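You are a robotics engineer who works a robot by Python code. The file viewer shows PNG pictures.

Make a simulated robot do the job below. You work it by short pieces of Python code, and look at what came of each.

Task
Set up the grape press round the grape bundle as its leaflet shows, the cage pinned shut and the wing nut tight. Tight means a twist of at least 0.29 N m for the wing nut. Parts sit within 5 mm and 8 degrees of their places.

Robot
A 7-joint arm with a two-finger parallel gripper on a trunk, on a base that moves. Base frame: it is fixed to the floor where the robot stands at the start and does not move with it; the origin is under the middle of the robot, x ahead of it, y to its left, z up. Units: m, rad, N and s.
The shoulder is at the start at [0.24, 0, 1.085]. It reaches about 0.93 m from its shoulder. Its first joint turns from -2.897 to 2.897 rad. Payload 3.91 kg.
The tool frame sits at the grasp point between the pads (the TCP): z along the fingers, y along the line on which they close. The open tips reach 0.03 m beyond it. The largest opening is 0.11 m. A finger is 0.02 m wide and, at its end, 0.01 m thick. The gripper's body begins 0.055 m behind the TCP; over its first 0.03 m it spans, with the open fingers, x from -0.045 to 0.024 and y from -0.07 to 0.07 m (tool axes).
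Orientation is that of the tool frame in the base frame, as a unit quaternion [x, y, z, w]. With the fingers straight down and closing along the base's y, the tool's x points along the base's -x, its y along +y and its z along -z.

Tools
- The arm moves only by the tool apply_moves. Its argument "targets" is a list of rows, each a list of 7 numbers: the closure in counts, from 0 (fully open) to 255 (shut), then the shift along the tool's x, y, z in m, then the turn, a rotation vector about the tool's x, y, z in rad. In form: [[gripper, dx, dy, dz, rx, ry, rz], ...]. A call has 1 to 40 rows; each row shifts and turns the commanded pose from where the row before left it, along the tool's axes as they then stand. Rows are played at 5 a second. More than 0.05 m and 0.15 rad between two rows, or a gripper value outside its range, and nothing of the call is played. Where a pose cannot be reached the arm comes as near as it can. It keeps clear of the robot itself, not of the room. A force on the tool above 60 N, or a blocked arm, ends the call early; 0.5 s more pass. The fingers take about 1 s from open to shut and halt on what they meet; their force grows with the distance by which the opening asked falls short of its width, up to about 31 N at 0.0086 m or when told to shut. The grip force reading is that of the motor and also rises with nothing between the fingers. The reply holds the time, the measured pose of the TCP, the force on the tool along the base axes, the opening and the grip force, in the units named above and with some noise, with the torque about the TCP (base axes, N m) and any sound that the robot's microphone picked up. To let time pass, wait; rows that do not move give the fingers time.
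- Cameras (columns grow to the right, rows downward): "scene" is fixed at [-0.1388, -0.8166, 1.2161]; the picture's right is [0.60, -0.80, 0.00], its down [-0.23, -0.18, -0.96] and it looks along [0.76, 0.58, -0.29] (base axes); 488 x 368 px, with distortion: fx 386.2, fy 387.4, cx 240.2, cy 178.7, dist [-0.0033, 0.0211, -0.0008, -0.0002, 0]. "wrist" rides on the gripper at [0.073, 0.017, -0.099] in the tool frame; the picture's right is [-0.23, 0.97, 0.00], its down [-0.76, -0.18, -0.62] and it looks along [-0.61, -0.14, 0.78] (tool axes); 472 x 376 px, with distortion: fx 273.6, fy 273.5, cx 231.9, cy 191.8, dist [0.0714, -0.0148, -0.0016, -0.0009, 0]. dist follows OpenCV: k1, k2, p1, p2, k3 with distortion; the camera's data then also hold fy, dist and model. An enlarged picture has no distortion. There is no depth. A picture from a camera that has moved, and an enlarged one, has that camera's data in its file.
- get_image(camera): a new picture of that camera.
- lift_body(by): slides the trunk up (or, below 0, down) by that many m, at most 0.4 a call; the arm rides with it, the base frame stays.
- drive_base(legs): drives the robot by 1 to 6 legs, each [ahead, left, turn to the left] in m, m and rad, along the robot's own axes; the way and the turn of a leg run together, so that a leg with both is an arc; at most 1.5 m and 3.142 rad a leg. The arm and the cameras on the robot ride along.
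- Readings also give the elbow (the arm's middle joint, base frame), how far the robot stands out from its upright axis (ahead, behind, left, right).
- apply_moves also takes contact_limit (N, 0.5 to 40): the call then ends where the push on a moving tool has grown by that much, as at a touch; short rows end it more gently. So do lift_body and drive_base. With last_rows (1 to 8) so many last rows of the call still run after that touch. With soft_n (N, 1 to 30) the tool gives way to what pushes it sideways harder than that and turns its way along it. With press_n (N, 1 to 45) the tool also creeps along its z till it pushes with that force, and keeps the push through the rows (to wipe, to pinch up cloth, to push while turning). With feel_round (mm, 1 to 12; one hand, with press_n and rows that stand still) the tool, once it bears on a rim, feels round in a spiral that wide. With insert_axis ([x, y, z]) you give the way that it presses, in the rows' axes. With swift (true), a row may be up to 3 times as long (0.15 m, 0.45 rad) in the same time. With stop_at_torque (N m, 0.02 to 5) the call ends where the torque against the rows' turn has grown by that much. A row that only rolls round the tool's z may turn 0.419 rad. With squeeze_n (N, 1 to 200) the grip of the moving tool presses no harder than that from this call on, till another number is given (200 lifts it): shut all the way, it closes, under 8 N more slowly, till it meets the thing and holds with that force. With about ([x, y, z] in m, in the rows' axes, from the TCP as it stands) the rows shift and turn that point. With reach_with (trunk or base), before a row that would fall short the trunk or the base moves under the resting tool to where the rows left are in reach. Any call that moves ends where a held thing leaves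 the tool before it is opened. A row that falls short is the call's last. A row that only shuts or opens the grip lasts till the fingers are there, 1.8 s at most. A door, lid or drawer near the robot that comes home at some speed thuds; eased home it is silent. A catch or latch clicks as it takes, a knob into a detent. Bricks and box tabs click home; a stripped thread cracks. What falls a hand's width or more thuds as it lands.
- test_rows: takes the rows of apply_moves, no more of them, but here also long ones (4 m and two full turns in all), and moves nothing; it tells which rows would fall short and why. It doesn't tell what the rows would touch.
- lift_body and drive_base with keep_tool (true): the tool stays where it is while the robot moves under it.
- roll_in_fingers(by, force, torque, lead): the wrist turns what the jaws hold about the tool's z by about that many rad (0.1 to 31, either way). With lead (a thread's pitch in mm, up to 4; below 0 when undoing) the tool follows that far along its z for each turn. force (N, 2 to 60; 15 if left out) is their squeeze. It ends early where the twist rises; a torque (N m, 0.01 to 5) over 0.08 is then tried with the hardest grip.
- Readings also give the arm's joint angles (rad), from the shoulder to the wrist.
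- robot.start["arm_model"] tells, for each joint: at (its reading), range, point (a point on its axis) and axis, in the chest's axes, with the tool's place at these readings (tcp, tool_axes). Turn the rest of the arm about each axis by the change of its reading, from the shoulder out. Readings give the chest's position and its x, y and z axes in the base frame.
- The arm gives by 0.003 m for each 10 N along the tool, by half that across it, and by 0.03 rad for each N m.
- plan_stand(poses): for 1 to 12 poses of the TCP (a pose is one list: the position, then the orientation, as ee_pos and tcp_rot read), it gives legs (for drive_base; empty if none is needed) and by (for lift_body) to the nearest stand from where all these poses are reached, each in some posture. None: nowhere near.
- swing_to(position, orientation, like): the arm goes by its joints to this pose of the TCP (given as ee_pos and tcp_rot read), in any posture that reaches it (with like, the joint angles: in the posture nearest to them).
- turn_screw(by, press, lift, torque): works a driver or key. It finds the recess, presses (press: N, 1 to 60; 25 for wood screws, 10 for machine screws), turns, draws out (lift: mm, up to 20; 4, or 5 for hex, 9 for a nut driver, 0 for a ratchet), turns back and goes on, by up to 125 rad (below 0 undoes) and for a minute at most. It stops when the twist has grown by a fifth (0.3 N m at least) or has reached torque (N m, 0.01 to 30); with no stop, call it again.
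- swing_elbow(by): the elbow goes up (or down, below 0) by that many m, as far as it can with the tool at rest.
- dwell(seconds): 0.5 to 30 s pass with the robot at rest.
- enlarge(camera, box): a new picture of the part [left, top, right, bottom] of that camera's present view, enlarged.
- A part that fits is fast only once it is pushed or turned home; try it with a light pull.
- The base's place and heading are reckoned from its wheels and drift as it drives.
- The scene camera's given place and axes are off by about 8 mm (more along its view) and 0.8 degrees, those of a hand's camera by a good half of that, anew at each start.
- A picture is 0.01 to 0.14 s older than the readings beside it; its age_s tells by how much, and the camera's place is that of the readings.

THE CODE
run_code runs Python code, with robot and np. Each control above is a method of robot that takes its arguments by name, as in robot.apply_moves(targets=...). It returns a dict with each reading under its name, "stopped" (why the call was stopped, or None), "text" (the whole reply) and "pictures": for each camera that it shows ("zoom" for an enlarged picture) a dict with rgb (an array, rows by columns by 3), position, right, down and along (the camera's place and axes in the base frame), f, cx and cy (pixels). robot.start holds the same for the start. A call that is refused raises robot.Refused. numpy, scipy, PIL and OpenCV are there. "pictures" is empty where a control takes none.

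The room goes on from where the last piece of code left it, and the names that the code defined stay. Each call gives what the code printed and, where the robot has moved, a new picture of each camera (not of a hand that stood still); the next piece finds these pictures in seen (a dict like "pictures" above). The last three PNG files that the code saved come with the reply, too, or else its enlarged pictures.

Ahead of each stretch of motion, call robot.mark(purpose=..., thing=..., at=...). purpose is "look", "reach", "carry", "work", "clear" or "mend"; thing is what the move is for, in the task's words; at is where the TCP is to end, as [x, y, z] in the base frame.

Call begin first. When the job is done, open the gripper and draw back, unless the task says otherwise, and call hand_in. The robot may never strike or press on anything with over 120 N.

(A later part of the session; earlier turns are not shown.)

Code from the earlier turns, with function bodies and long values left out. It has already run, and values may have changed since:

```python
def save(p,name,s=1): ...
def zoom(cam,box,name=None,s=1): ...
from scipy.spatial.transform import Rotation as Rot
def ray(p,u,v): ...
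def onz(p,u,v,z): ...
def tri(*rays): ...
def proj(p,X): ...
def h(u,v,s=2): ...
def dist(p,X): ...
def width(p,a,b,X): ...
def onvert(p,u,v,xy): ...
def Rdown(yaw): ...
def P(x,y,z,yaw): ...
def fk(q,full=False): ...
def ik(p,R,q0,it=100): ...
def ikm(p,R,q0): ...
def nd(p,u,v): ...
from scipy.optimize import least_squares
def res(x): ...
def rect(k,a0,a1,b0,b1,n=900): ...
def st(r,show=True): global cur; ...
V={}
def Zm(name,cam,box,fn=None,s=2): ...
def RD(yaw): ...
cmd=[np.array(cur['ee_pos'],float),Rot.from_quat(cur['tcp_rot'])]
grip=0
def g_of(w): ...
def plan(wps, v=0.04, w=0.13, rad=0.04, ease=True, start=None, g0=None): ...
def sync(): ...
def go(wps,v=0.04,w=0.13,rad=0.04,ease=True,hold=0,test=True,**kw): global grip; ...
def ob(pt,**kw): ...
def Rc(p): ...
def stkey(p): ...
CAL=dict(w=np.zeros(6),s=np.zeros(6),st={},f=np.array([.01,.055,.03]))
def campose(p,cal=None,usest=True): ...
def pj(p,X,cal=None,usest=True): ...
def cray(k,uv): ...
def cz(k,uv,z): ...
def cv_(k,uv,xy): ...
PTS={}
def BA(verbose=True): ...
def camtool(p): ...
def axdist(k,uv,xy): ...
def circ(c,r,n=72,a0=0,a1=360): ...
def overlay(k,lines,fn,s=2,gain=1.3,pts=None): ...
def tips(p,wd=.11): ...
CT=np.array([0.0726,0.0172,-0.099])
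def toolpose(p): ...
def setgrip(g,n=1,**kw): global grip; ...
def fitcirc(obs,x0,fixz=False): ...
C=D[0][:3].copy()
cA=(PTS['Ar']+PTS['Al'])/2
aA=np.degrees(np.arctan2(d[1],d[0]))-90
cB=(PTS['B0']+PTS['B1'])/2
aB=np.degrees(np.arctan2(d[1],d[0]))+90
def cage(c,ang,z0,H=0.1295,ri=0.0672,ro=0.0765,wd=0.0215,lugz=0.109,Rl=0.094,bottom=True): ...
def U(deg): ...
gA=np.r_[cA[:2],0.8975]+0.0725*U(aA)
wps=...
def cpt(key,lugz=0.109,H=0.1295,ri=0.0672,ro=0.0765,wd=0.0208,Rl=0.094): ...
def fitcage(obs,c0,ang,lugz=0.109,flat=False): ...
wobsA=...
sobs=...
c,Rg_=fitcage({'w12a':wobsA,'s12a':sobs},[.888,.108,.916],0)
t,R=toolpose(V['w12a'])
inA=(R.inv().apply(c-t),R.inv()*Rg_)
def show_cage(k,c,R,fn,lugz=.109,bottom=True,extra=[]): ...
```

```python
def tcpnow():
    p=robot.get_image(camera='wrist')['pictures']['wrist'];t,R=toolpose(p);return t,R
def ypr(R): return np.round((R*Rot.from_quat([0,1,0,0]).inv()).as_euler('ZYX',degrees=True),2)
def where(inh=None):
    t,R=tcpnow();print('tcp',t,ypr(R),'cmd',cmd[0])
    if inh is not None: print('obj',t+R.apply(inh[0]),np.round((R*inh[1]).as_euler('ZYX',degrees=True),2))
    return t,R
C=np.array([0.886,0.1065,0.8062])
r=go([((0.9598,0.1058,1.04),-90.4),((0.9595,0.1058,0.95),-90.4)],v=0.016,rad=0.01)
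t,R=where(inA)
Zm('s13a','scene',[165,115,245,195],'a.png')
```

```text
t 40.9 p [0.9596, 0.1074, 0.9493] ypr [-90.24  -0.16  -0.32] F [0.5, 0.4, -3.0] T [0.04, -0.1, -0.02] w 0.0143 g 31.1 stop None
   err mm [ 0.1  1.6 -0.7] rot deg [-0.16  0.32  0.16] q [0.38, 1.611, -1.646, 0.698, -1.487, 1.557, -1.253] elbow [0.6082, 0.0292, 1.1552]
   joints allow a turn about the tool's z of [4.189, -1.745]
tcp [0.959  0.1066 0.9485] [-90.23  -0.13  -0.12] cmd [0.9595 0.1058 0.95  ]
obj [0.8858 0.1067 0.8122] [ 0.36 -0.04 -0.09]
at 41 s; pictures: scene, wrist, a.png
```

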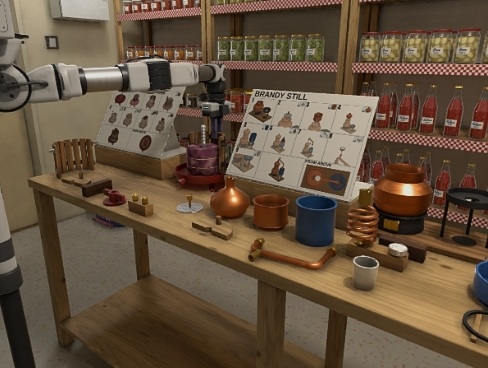

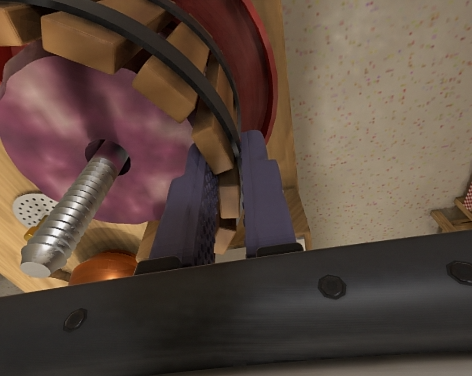

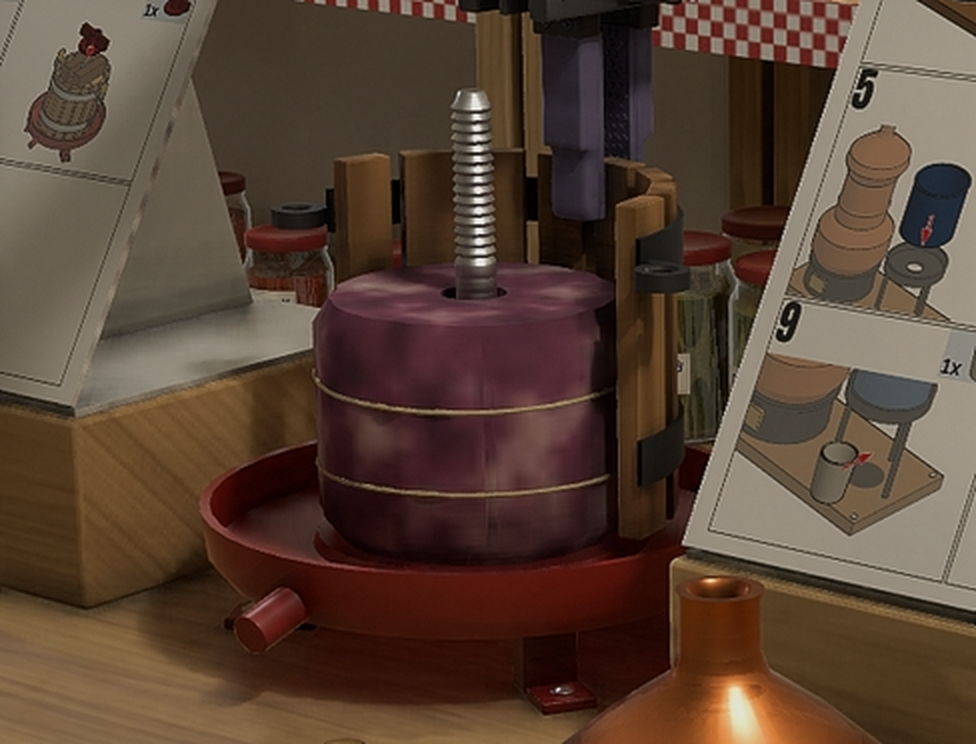

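```python
def touch(wps,v=0.003,lim=4,**kw):
    global grip
    rows,p,R,g=plan(wps,v,0.05,0.002,False)
    c0=cmd[0].copy()
    r=st(robot.apply_moves(targets=rows,contact_limit=lim,**kw));grip=g
    if r['stopped']:
        d=p-c0;L=np.linalg.norm(d);d/=L;s=np.clip((np.array(r['ee_pos'])-c0)@d,0,L);cmd[0]=c0+d*s;cmd[1]=R
    else: cmd[0],cmd[1]=p,R
    for k in r:
        if k not in robot.start and k!='pictures' and not k.startswith(('joints allow','stopped')): print('  ',k,r[k])
    return r
r=touch([((0.9597,0.1058,0.932),-90.5)],v=0.0025,lim=4)
t,R=where(inA)
Zm('s14a','scene',[165,115,245,195],'a.png')
```

```text
t 43.0 p [0.9602, 0.1064, 0.9368] ypr [-90.24  -0.    -0.16] F [0.9, 0.1, -1.6] T [0.07, -0.12, -0.01] w 0.0143 g 31.2 stop stopped in row 8: the force on the tool changed by as much as was asked; the commanded pose now lies on the row's line, as far along as the tool got
tcp [0.9599 0.1088 0.9358] [-90.29  -0.09  -0.08] cmd [0.9596 0.1058 0.9368]
obj [0.8867 0.1091 0.7995] [ 0.31 -0.08 -0.05]
at 43 s; pictures: scene, wrist, a.png
```

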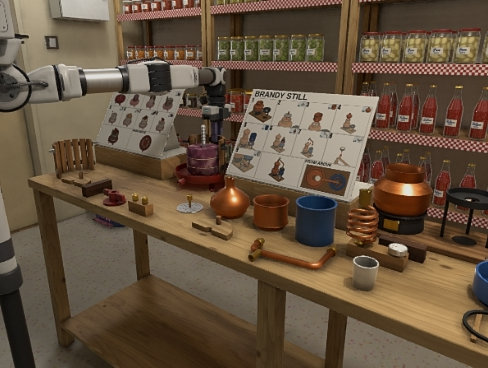

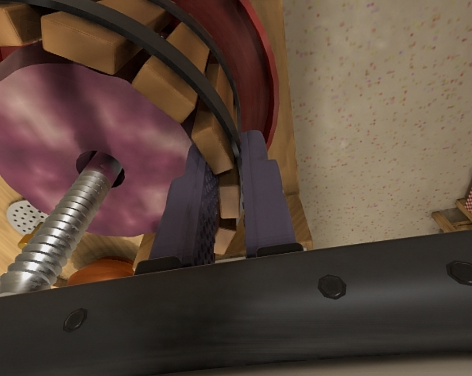

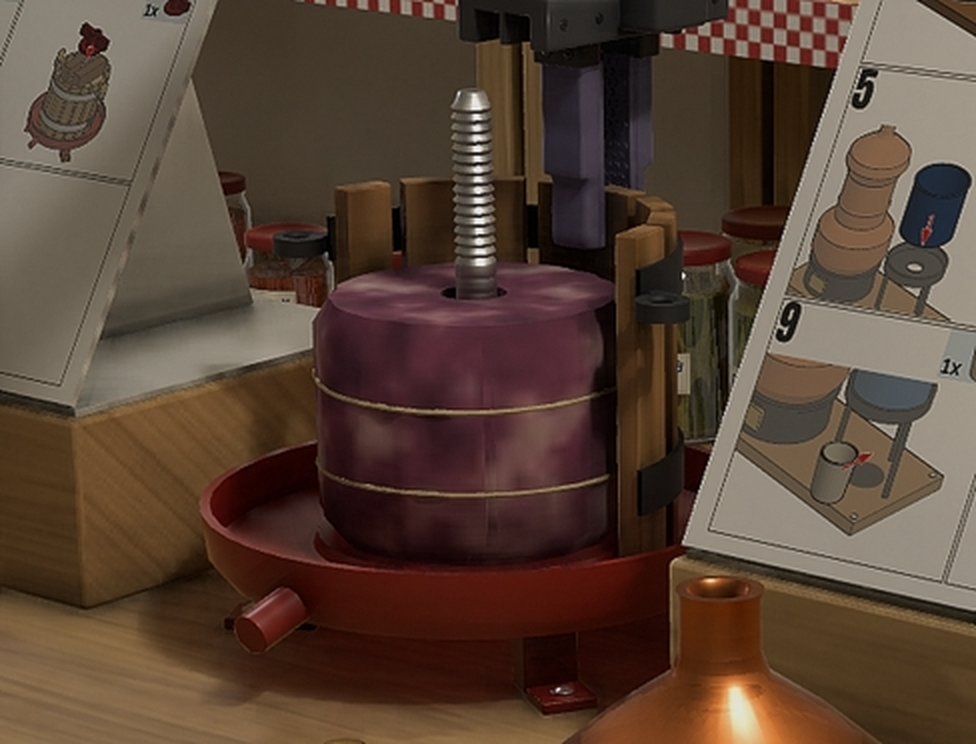

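```python
p=Zm('w14a','wrist',[0,80,260,300])
def vline(xy,z0,z1): return np.array([[xy[0],xy[1],z0],[xy[0],xy[1],z1]])
sp=[circ([.886,.1065,z],.0077,36) for z in (.8995,.9123,.94,.96)]+[circ([.8857,.107,.8995],.0127),circ([.8857,.107,.8995],.056)]
overlay('w14a',sp,'a.png');print(toolpose(p)[0])
```

```text
[0.9599 0.1088 0.9358]
at 43 s; pictures: a.png
```

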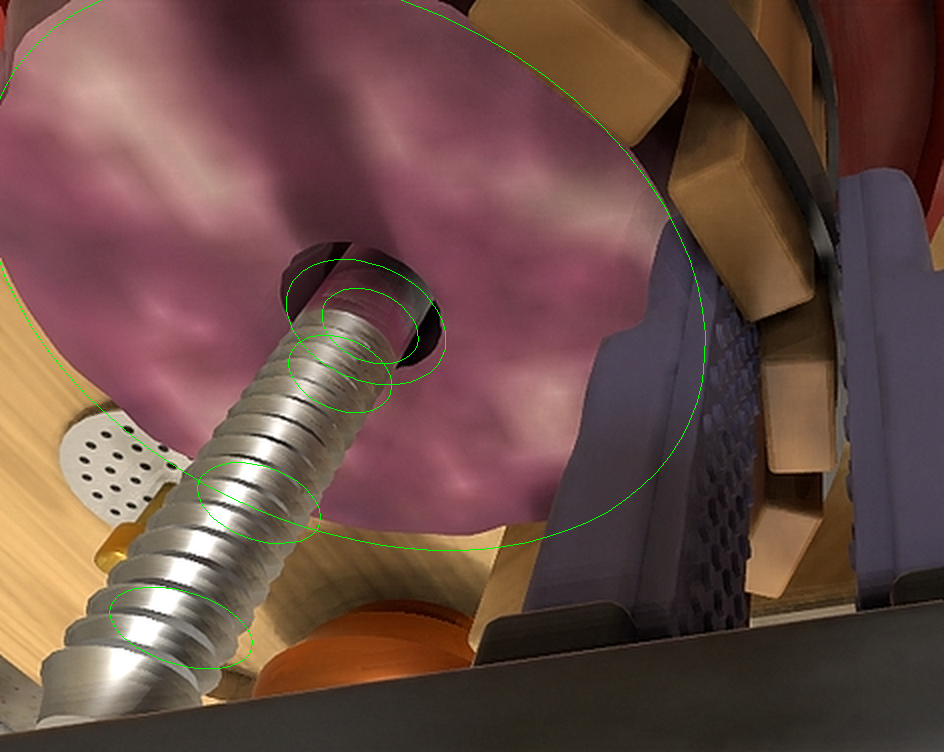

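```python
gB=np.r_[cB[:2],0.8985]+0.0735*U(aB);print(gB)
robot.mark(purpose='clear',thing='dark cage half',at=[0.955,0.106,1.03])
r=setgrip(g_of(.036),2)
r=go([((0.9596,0.1058,0.99),-90.5),((0.945,0.108,1.03),-90.5)],v=0.035,rad=0.02,ease=False)
robot.mark(purpose='reach',thing='light cage half',at=list(gB))
r=go([((0.88,0.12,1.05),-95),((0.76,0.21,1.05),-115,g_of(.04)),((gB[0],gB[1]-.01,1.01),aB-270),((gB[0],gB[1],0.955),aB-270)],v=0.045,rad=0.06)
Zm('w15a','wrist',[0,0,472,300]);Zm('s15a','scene',[40,115,120,185]);Zm('s15b','scene',[165,115,245,195],'c.png')
t,R=where()
overlay('w15a',cage(cB,aB,.76,lugz=.117,bottom=False),'a.png');overlay('s15a',cage(cB,aB,.76,lugz=.117),'b.png')
```

```text
[0.6601 0.6494 0.8985]
t 44.0 p [0.9604, 0.1067, 0.9372] ypr [-90.24  -0.    -0.16] F [0.1, -0.5, 0.0] T [0.02, 0.0, 0.01] w 0.0362 g 0.2 stop None
t 45.2 p [0.9446, 0.1093, 1.0297] ypr [-90.24  -0.    -0.16] F [-0.3, -0.1, 0.7] T [0.0, 0.02, 0.07] w 0.0362 g 0.0 stop None
   err mm [-0.4  1.3 -0.3] rot deg [0.   0.16 0.26] q [0.429, 1.724, -1.599, 0.794, -1.44, 1.66, -1.201] elbow [0.5975, 0.0128, 1.1998]
   joints allow a turn about the tool's z of [4.189, -1.745]
t 49.3 p [0.6588, 0.6504, 0.9532] ypr [-178.4     0.11    0.12] F [-1.1, 1.1, 0.3] T [0.02, 0.01, -0.05] w 0.0405 g 0.1 stop None
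   err mm [-1.3  1.  -1.8] rot deg [-0.11 -0.12  0.01] q [-0.401, 1.738, -1.817, 1.07, -1.306, 1.442, 1.403] elbow [0.5743, 0.3007, 1.1988]
   joints allow a turn about the tool's z of [1.571, -4.363]
tcp [0.6605 0.6507 0.9528] [-178.39   -0.02    0.15] cmd [0.6601 0.6494 0.955 ]
at 49 s; pictures: scene, wrist, c.png, a.png, b.png
```

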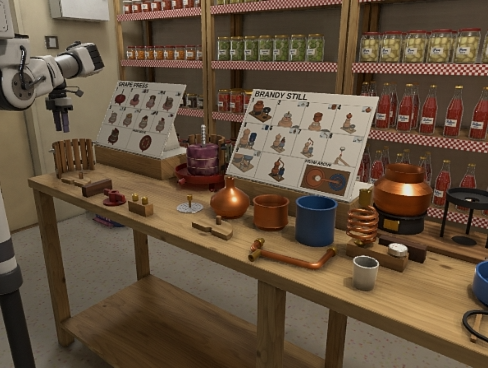

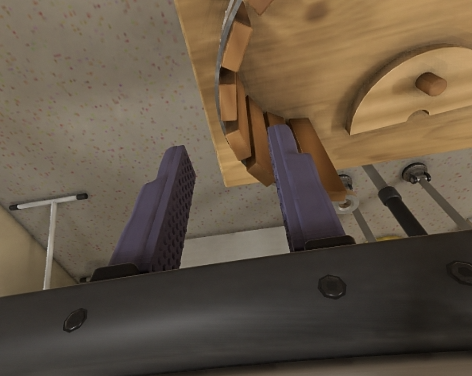

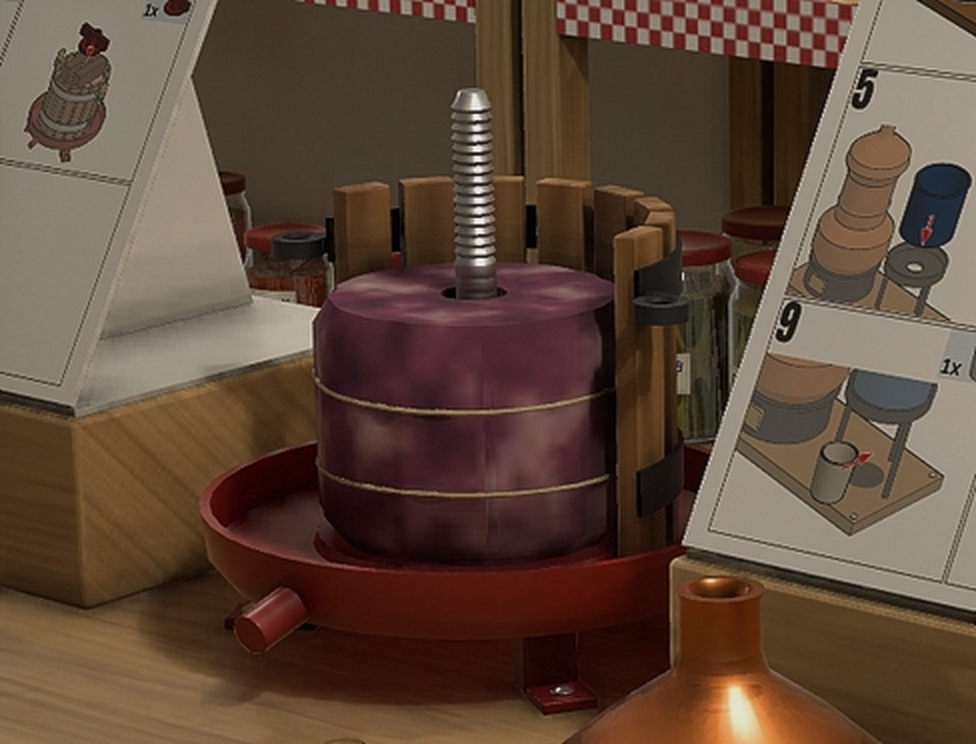

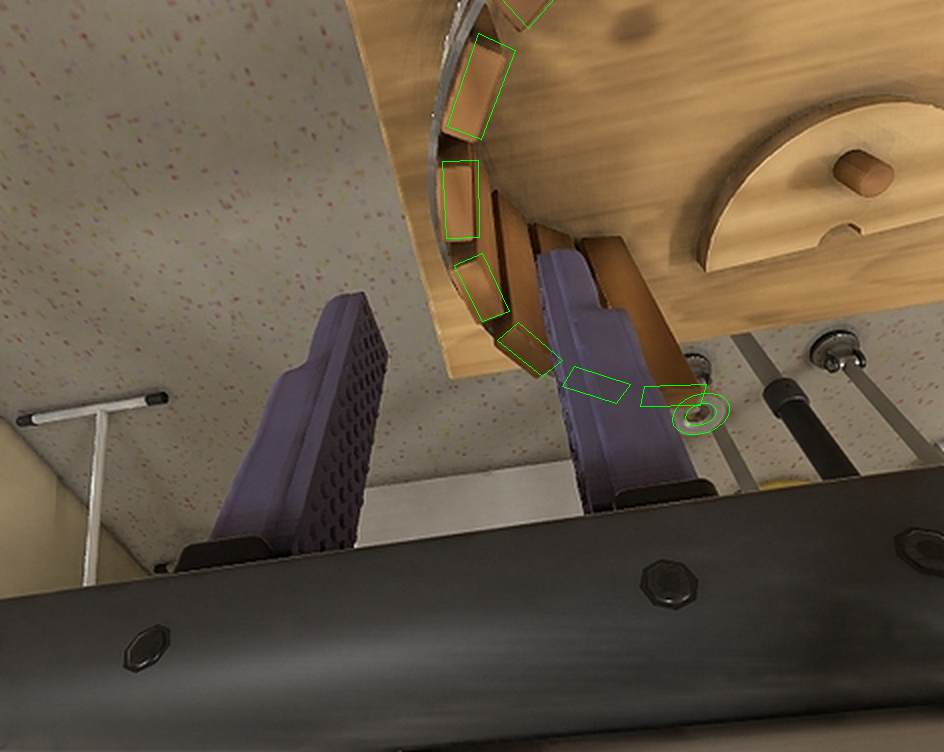

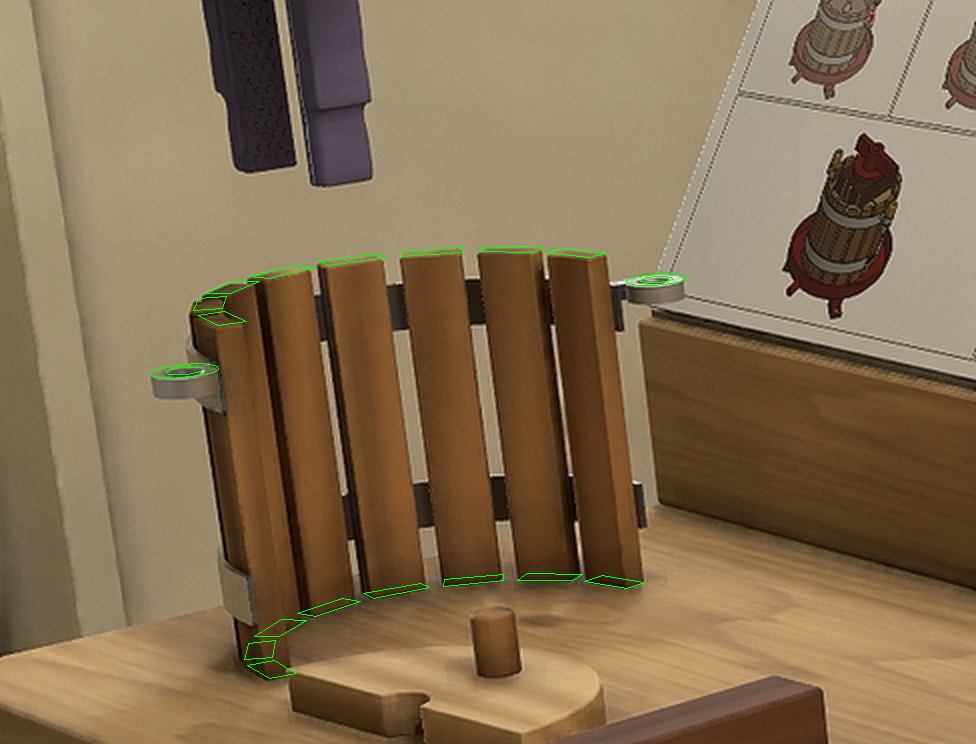

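```python
r=go([((0.6598,0.6497,0.899),aB-270)],v=0.02)
r=setgrip(255,1)
Zm('w16a','wrist',[0,0,472,300],'a.png')
assert 0.011<r['gripper_width']<0.018
robot.mark(purpose='carry',thing='light cage half',at=[0.813,0.106,0.937])
wps=[((0.6598,0.6497,1.0),aB-270),((0.64,0.42,1.02),-135),((0.67,0.16,1.0),-92),((0.72,0.106,0.985),-90),((0.795,0.106,0.975),-90)]
r=go(wps,v=0.04,w=0.11,rad=0.05,hold=1)
Zm('w17a','wrist',[100,0,472,300],'b.png');Zm('s17a','scene',[155,110,245,190],'c.png')
t,R=where()
```

```text
t 50.9 p [0.6581, 0.651, 0.8994] ypr [-178.28    0.23    0.12] F [0.5, -0.3, -0.5] T [-0.01, 0.02, -0.04] w 0.0405 g 0.1 stop None
   err mm [-1.7  1.3  0.4] rot deg [-0.11 -0.23  0.13] q [-0.414, 1.663, -1.859, 1.063, -1.349, 1.368, 1.408] elbow [0.577, 0.3054, 1.1675]
   joints allow a turn about the tool's z of [1.571, -4.363]
t 52.4 p [0.6581, 0.651, 0.8994] ypr [-178.4     0.12   -0.23] F [-1.3, 0.5, 1.9] T [0.04, 0.0, -0.04] w 0.0143 g 30.8 stop None
t 57.4 p [0.7946, 0.1078, 0.9735] ypr [-89.84   0.    -0.32] F [0.3, 0.4, -3.3] T [-0.02, 0.09, 0.0] w 0.0143 g 30.7 stop None
   err mm [-0.4  1.8 -1.5] rot deg [-0.    0.32  0.16] q [0.873, 1.696, -1.602, 1.662, -1.447, 1.532, -0.792] elbow [0.5187, -0.1203, 1.1892]
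   joints allow a turn about the tool's z of [3.84, -2.094]
tcp [0.7955 0.1078 0.9746] [-89.89  -0.16  -0.28] cmd [0.795 0.106 0.975]
at 57 s; pictures: scene, wrist, a.png, b.png, c.png
```

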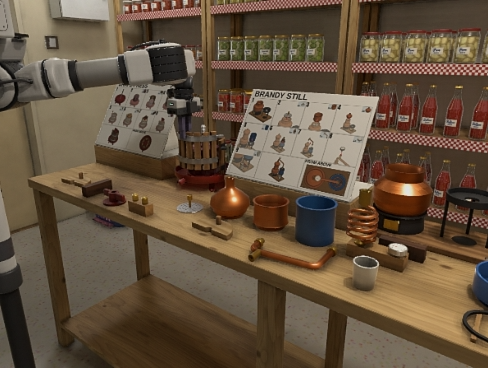

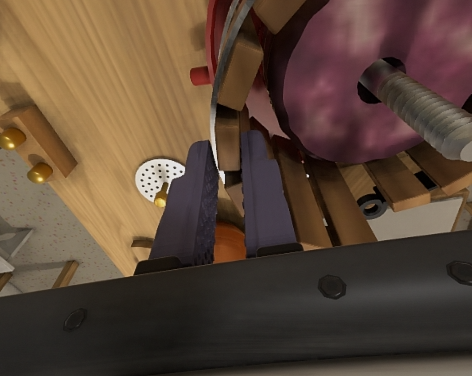

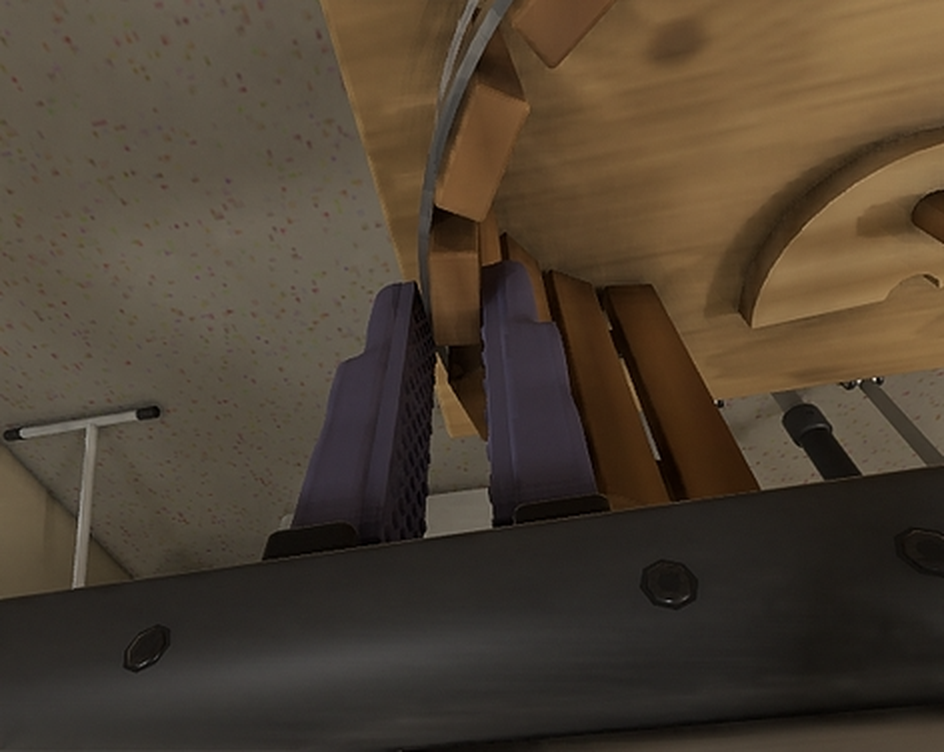

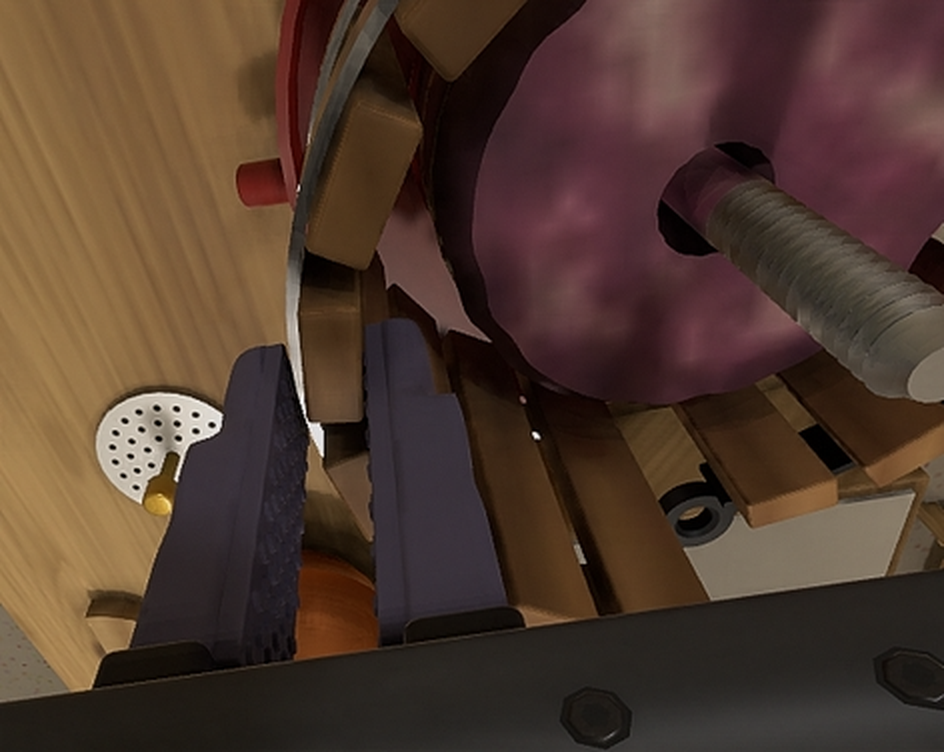

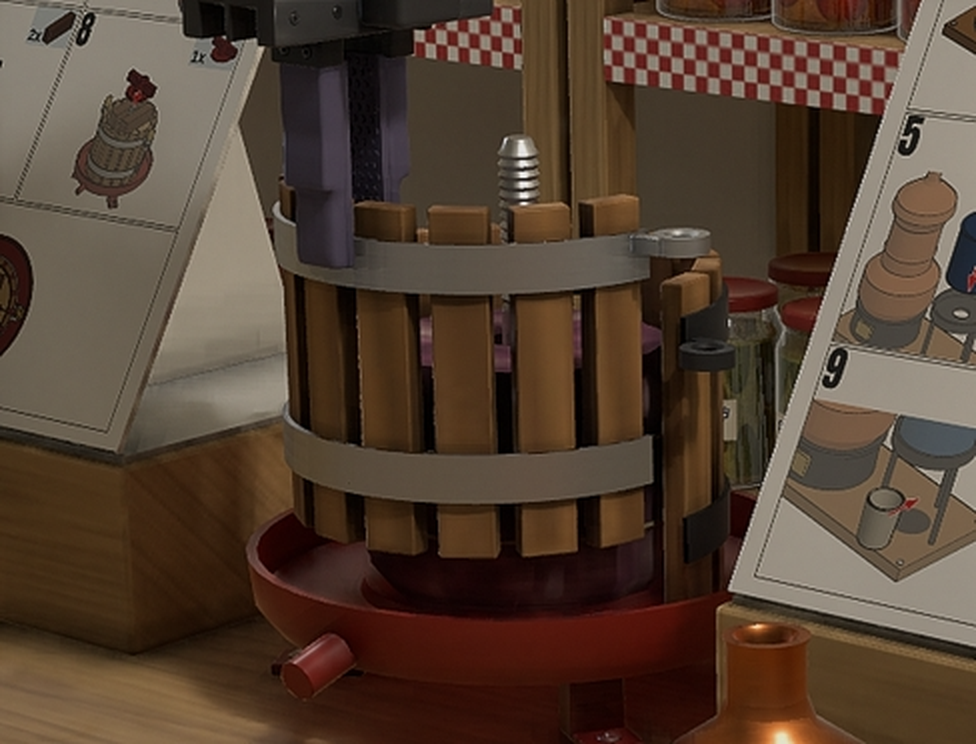

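```python
def setstation(k,t,R=None):
    p=V[k];t0,R0_=toolpose(p);dR=np.zeros(3) if R is None else (R*R0_.inv()).as_rotvec()
    Rn=R0_ if R is None else R
    CAL['st'][stkey(p)]=np.r_[(t+Rn.apply(CT))-np.array(p['position']),dR]
def stpose(k):
    p=V[k];e=CAL['st'].get(stkey(p),np.zeros(6));t0,R0_=toolpose(p);R=Rot.from_rotvec(e[3:])*R0_
    return np.array(p['position'])+e[:3]-R.apply(CT),R
def avgstation(k,wc=1.):
    t0,R0_=toolpose(V[k]);t=(t0+np.array(cur['ee_pos'])+wc*cmd[0])/(2+wc)
    R=Rot.concatenate([R0_,Rot.from_quat(cur['tcp_rot']),cmd[1]]).mean([1,1,wc]);setstation(k,t,R);return t,R
t,R=avgstation('w17a');print(t)
print('spindle edges',[round(axdist('w17a',uv,C),4) for uv in [(775,185),(900,275),(712,243),(860,372)]])
wobsB={(1,'i',1,1):(450,82),(1,'o',1,1):(394,18),(2,'i',-1,1):(423,124),(2,'i',1,1):(363,270),(2,'o',1,1):(305,250),(2,'o',-1,1):(349,97),(3,'i',-1,1):(360,308),(3,'i',1,1):(363,421),(3,'o',1,1):(309,420),(3,'o',-1,1):(301,309),(4,'o',-1,1):(326,469)}
sobsB={('lug',1):(683,234),(7,'o',1,1):(638,198),(7,'o',1,0):(644,541),(7,'o',-1,0):(597,548),(6,'o',1,0):(577,550),(6,'o',-1,0):(524,556),(5,'o',1,0):(497,557),(5,'o',-1,0):(441,557),(5,'o',1,1):(487,210),(5,'o',-1,1):(432,210),(4,'o',1,0):(415,555),(4,'o',-1,0):(366,550)}
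cb,Rb=fitcage({'w17a':wobsB,'s17a':sobsB},[.868,.107,.837],180,lugz=.117)
inB=(R.inv().apply(cb-t),R.inv()*Rb);print(inB[0])
ca,Ra=fitcage({'w17a':{('lug',-1):(699,519),(0,'o',-1,1):(751,528),(0,'o',1,1):(837,503),(1,'o',-1,1):(878,486)},'s17a':{('lug',-1):(707,347)},'s15b':{('lug',-1):(660,301),('lug',1):(299,239),(7,'i',1,1):(345,190),(7,'i',-1,1):(389,184),(0,'i',-1,1):(613,236),(0,'o',-1,1):(635,240),(4,'i',1,1):(538,183),(4,'i',-1,1):(588,185)}},[.886,.1065,.7995],0,flat=True)
LA=[ca+Ra.apply(l) for l in cage([0,0],0,0,bottom=False)]
show_cage('w17a',cb,Rb,'a.png',lugz=.117,bottom=False,extra=LA+[circ([.886,.1065,z],.0077,36) for z in (.8995,.94,.965)]);show_cage('s17a',cb,Rb,'b.png',lugz=.117,extra=LA[-4:]);overlay('s15b',LA,'c.png')
```

```text
[0.795  0.1072 0.9744]
spindle edges [np.float64(-0.0081), np.float64(-0.007), np.float64(0.0074), np.float64(0.0068)]
c [0.8687 0.1085 0.8353] yaw 182.17 tilt [-0.38  0.38] lugs [0.8659 0.2032 0.9517] [0.8731 0.0154 0.9529] 
 res [-0.7 -0.  -0.2  1.1 -0.4  0.2  0.6  0.   0.3  0.1  0.7  0.5  0.2 -0.3  0.8 -0.4  0.9  0.4  0.   0.2  0.5 -1.  -0.8 -0.4 -0.9 -0.7 -1.1 -1.3  0.6 -0.1 -0.3
  0.5 -0.7  0.3 -0.2  0.4 -0.3  0.2 -0.1 -0.1 -1.1 -0.2  0.3  0.4  0.4 -0.  -0.1  0.1]
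[0.0014 0.0742 0.1388]
c [0.8849 0.1065 0.7996] yaw -0.27 tilt [ 0. -0.] lugs [0.8844 0.0125 0.9086] [0.8853 0.2005 0.9086] 
 res [-0.6  1.5  0.2 -0.4  0.3 -0.1  0.1  0.1  0.2  0.1  0.4 -0.1 -0.1 -1.2  1.7  0.9  1.4  0.7 -0.5  0.1 -0.5 -0.6 -0.7 -0.2 -2.6  0.8  0.  -0. ]
at 57 s; pictures: a.png, b.png, c.png
```

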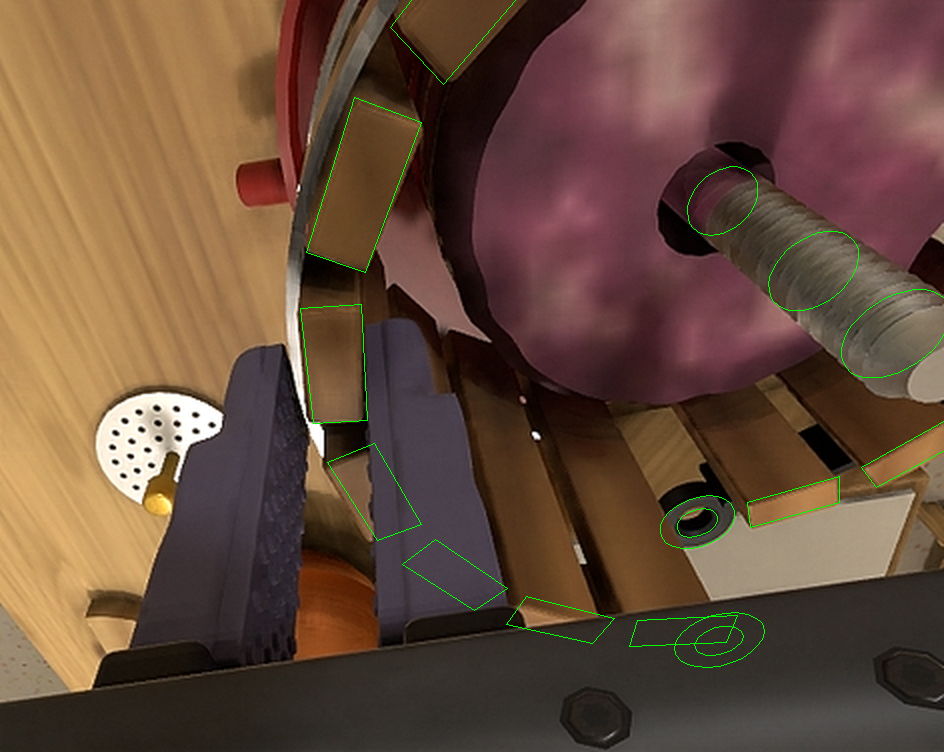

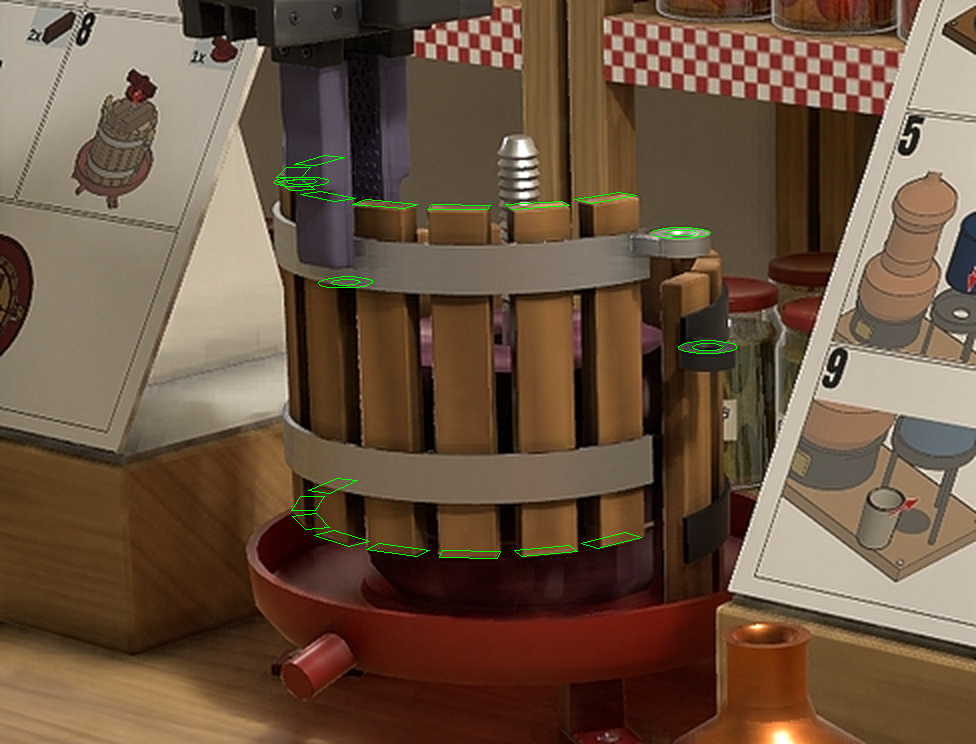

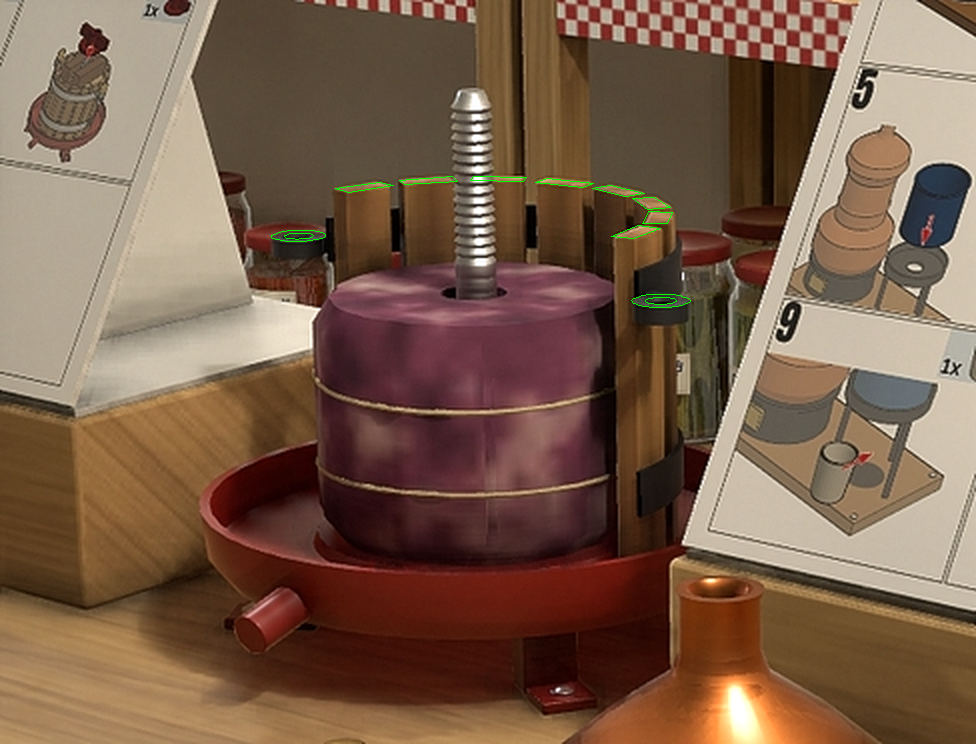

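```python
def alias(new,k,posek):
    p=dict(V[k]);q=V[posek]
    for a in ['position','right','down','along','tcp','rot']: p[a]=q[a]
    p.pop('_R',None);V[new]=p
alias('w16x','w16a','w17a')
Zm('w17b','wrist',[255,115,415,260]);Zm('w17c','wrist',[190,0,330,200])
for k,fn in [('w16x','a.png'),('w17b','b.png')]:
    L=[cb+Rb.apply(l) for l in cage([0,0],0,0,lugz=.117,wd=.0208)];overlay(k,L,fn,gain=1.8)
```

```text
at 57 s; pictures: a.png, b.png
```

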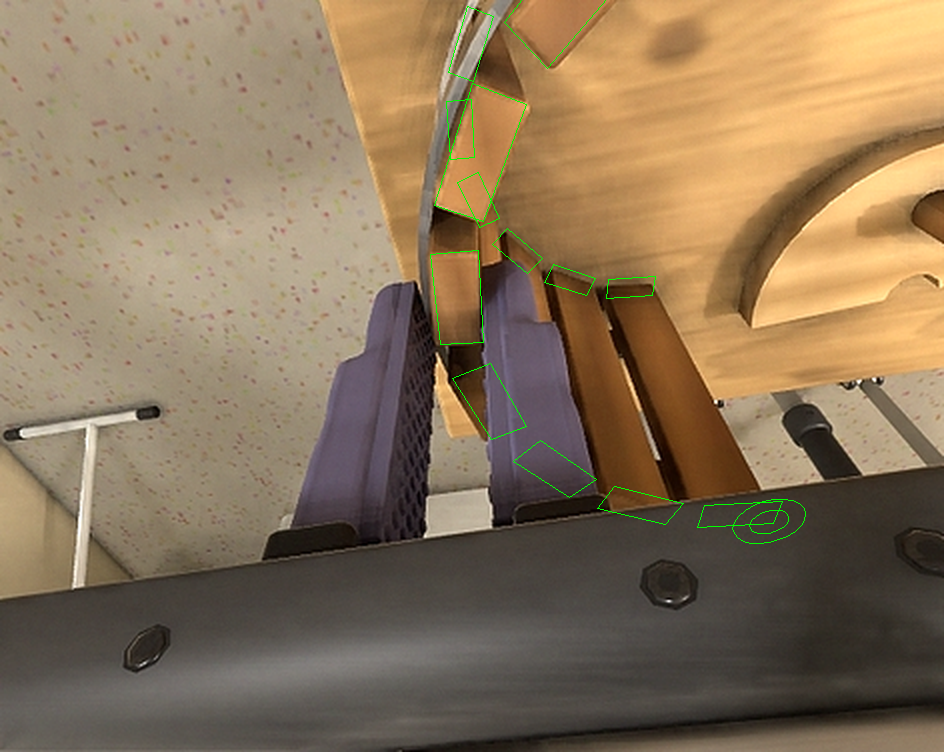

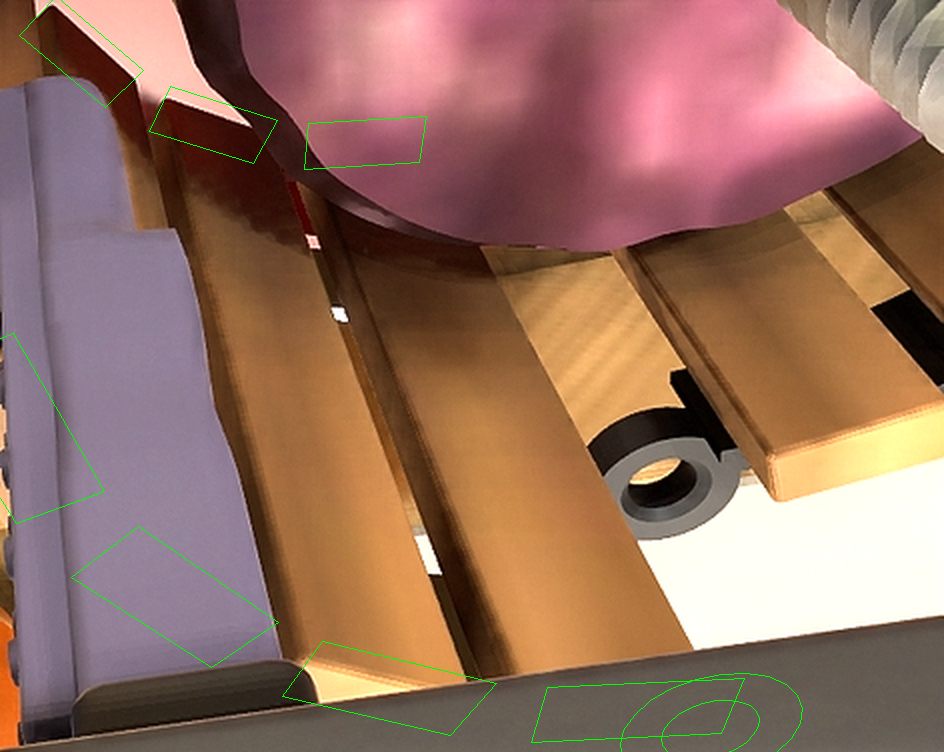

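```python
wb2={(6,'i',-1,1):(306,657),(6,'i',-1,0):(164,99),(5,'i',-1,0):(52,6),(5,'i',1,0):(136,78)}
wb3={(7,'i',-1,0):(608,286),(7,'i',1,0):(652,284),(6,'i',-1,0):(551,270),(6,'i',1,0):(591,281)}
cb,Rb=fitcage({'w17a':wobsB,'w17b':wb2,'w16x':wb3,'s17a':sobsB},[.868,.107,.837],180,lugz=.117)
cb2,Rb2=fitcage({'w17a':wobsB,'w17b':wb2,'w16x':wb3},[.868,.107,.837],180,lugz=.117)
inB=(R.inv().apply(cb-t),R.inv()*Rb);print(inB[0])
for k,fn in [('w17b','a.png'),('s17a','b.png')]:
    L=[cb+Rb.apply(l) for l in cage([0,0],0,0,lugz=.117,wd=.0208)];overlay(k,L,fn,gain=1.5)
```

```text
c [0.8679 0.1063 0.8352] yaw 181.38 tilt [-0.92  0.53] lugs [0.8667 0.2021 0.9507] [0.8713 0.0142 0.9537] 
 res [-0.4  0.3  0.2  1.3 -0.2  0.4  0.6  0.1  0.3  0.   1.   0.6  0.1 -0.2  0.4 -0.2  0.4  0.4 -0.1  0.2 -0.1 -0.8  0.8 -0.9 -0.1 -0.3 -0.1 -0.   0.1  0.7 -1.3
 -0.5  0.  -0.7 -0.3 -0.4  0.8  1.1 -1.1 -0.8 -1.1 -1.  -0.6 -1.1  0.9 -0.  -0.1  0.6 -0.6  0.3 -0.1  0.4 -0.2  0.3 -0.7 -0.4 -1.8 -0.5  0.4  0.5  0.7  0.2
 -0.2  0.1]
c [0.8682 0.1067 0.8369] yaw 181.03 tilt [-0.88  0.3 ] lugs [0.8671 0.2025 0.9524] [0.8705 0.0145 0.9553] 
 res [-0.2 -0.2  0.3  0.5 -0.2  0.   0.3  0.  -0.  -0.2  0.9  0.  -0.2 -0.2  0.   0.  -0.1  0.6 -0.5  0.1 -0.6 -0.5  0.4  0.  -0.1 -0.2 -0.1 -0.2  0.1  0.7 -1.2
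 -0.2  0.3 -0.2 -0.2 -0.3  0.9  1.3 -0.2  0.1]
[-0.0009  0.0734  0.1389]
at 57 s; pictures: a.png, b.png
```

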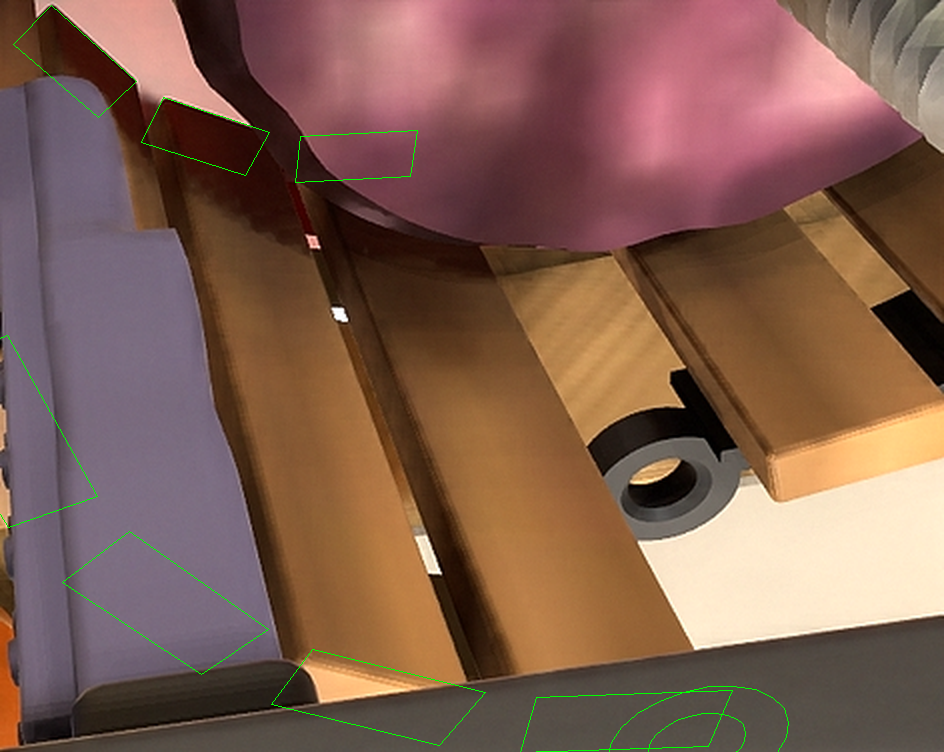

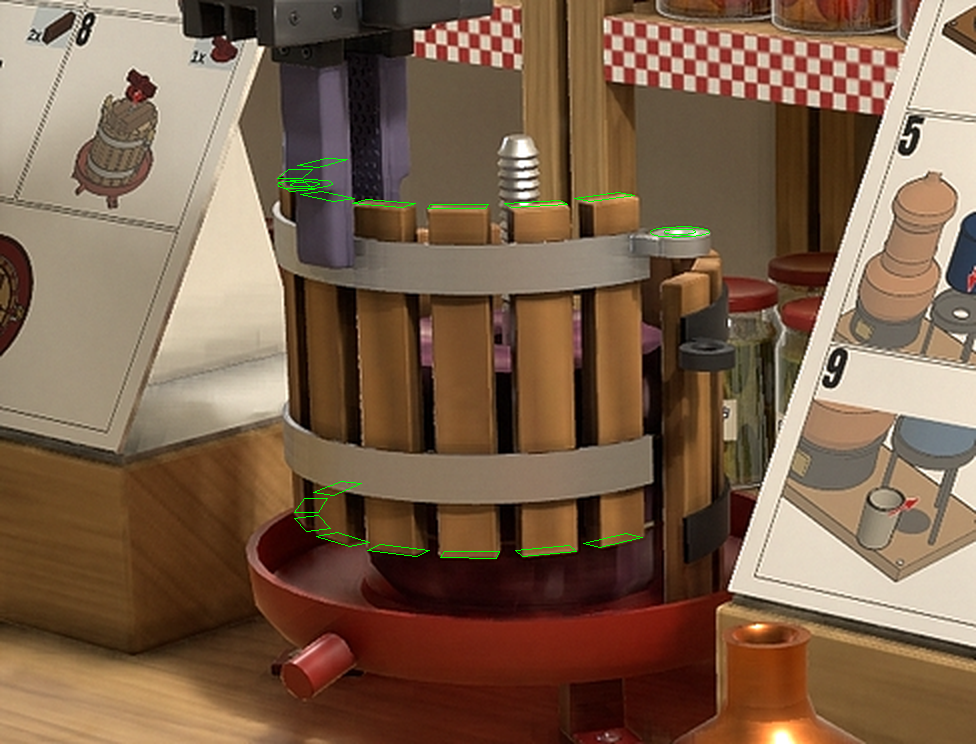

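```python
mid=(cb+Rb.apply([0,0,.08])+cb2+Rb2.apply([0,0,.08]))/2
Rb3=Rot.from_rotvec(np.radians([-.6,.4,0]))*Rot.from_euler('z',181.2,degrees=True);cb3=mid-Rb3.apply([0,0,.08])
inB=(R.inv().apply(cb3-t),R.inv()*Rb3)
def tcp_for(c,Ro,inh):
    Rt=Ro*inh[1].inv();return np.array(c)-Rt.apply(inh[0]),Rt
RoB=Rot.from_euler('z',179.7,degrees=True)
p1,R1=tcp_for([.8852,.1058,.828],RoB,inB);p2,_=tcp_for([.8852,.1058,.812],RoB,inB);print(p1,ypr(R1))
r=go([(p1,R1),(p2,R1)],v=0.01,w=0.02,rad=0.006)
t,R=where(inB)
Zm('w18a','wrist',[100,0,472,300]);Zm('s18a','scene',[205,140,245,170],'b.png')
t,R=avgstation('w18a');c=t+R.apply(inB[0]);print(c)
print('spindle edges');show_cage('w18a',c,R*inB[1],'a.png',lugz=.117,bottom=False,extra=LA+[circ([.886,.1065,z],.0077,36) for z in (.8995,.94,.965)])
```

```text
[0.8112 0.1066 0.9658] [-91.41   0.55   0.2 ]
t 58.6 p [0.8113, 0.1081, 0.9487] ypr [-91.3    0.57   0.07] F [0.9, 0.3, -3.3] T [-0.02, 0.07, 0.01] w 0.0143 g 31.0 stop None
   err mm [ 0.1  1.5 -1.1] rot deg [0.03 0.13 0.11] q [0.843, 1.658, -1.635, 1.604, -1.48, 1.494, -0.798] elbow [0.525, -0.1176, 1.1762]
   joints allow a turn about the tool's z of [3.84, -2.094]
tcp [0.8104 0.1079 0.9485] [-91.26   0.49  -0.  ] cmd [0.8112 0.1066 0.9498]
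obj [0.884  0.1072 0.8104] [179.85  -0.2    0.05]
[0.8847 0.1069 0.8111]
spindle edges
at 59 s; pictures: scene, wrist, b.png, a.png
```

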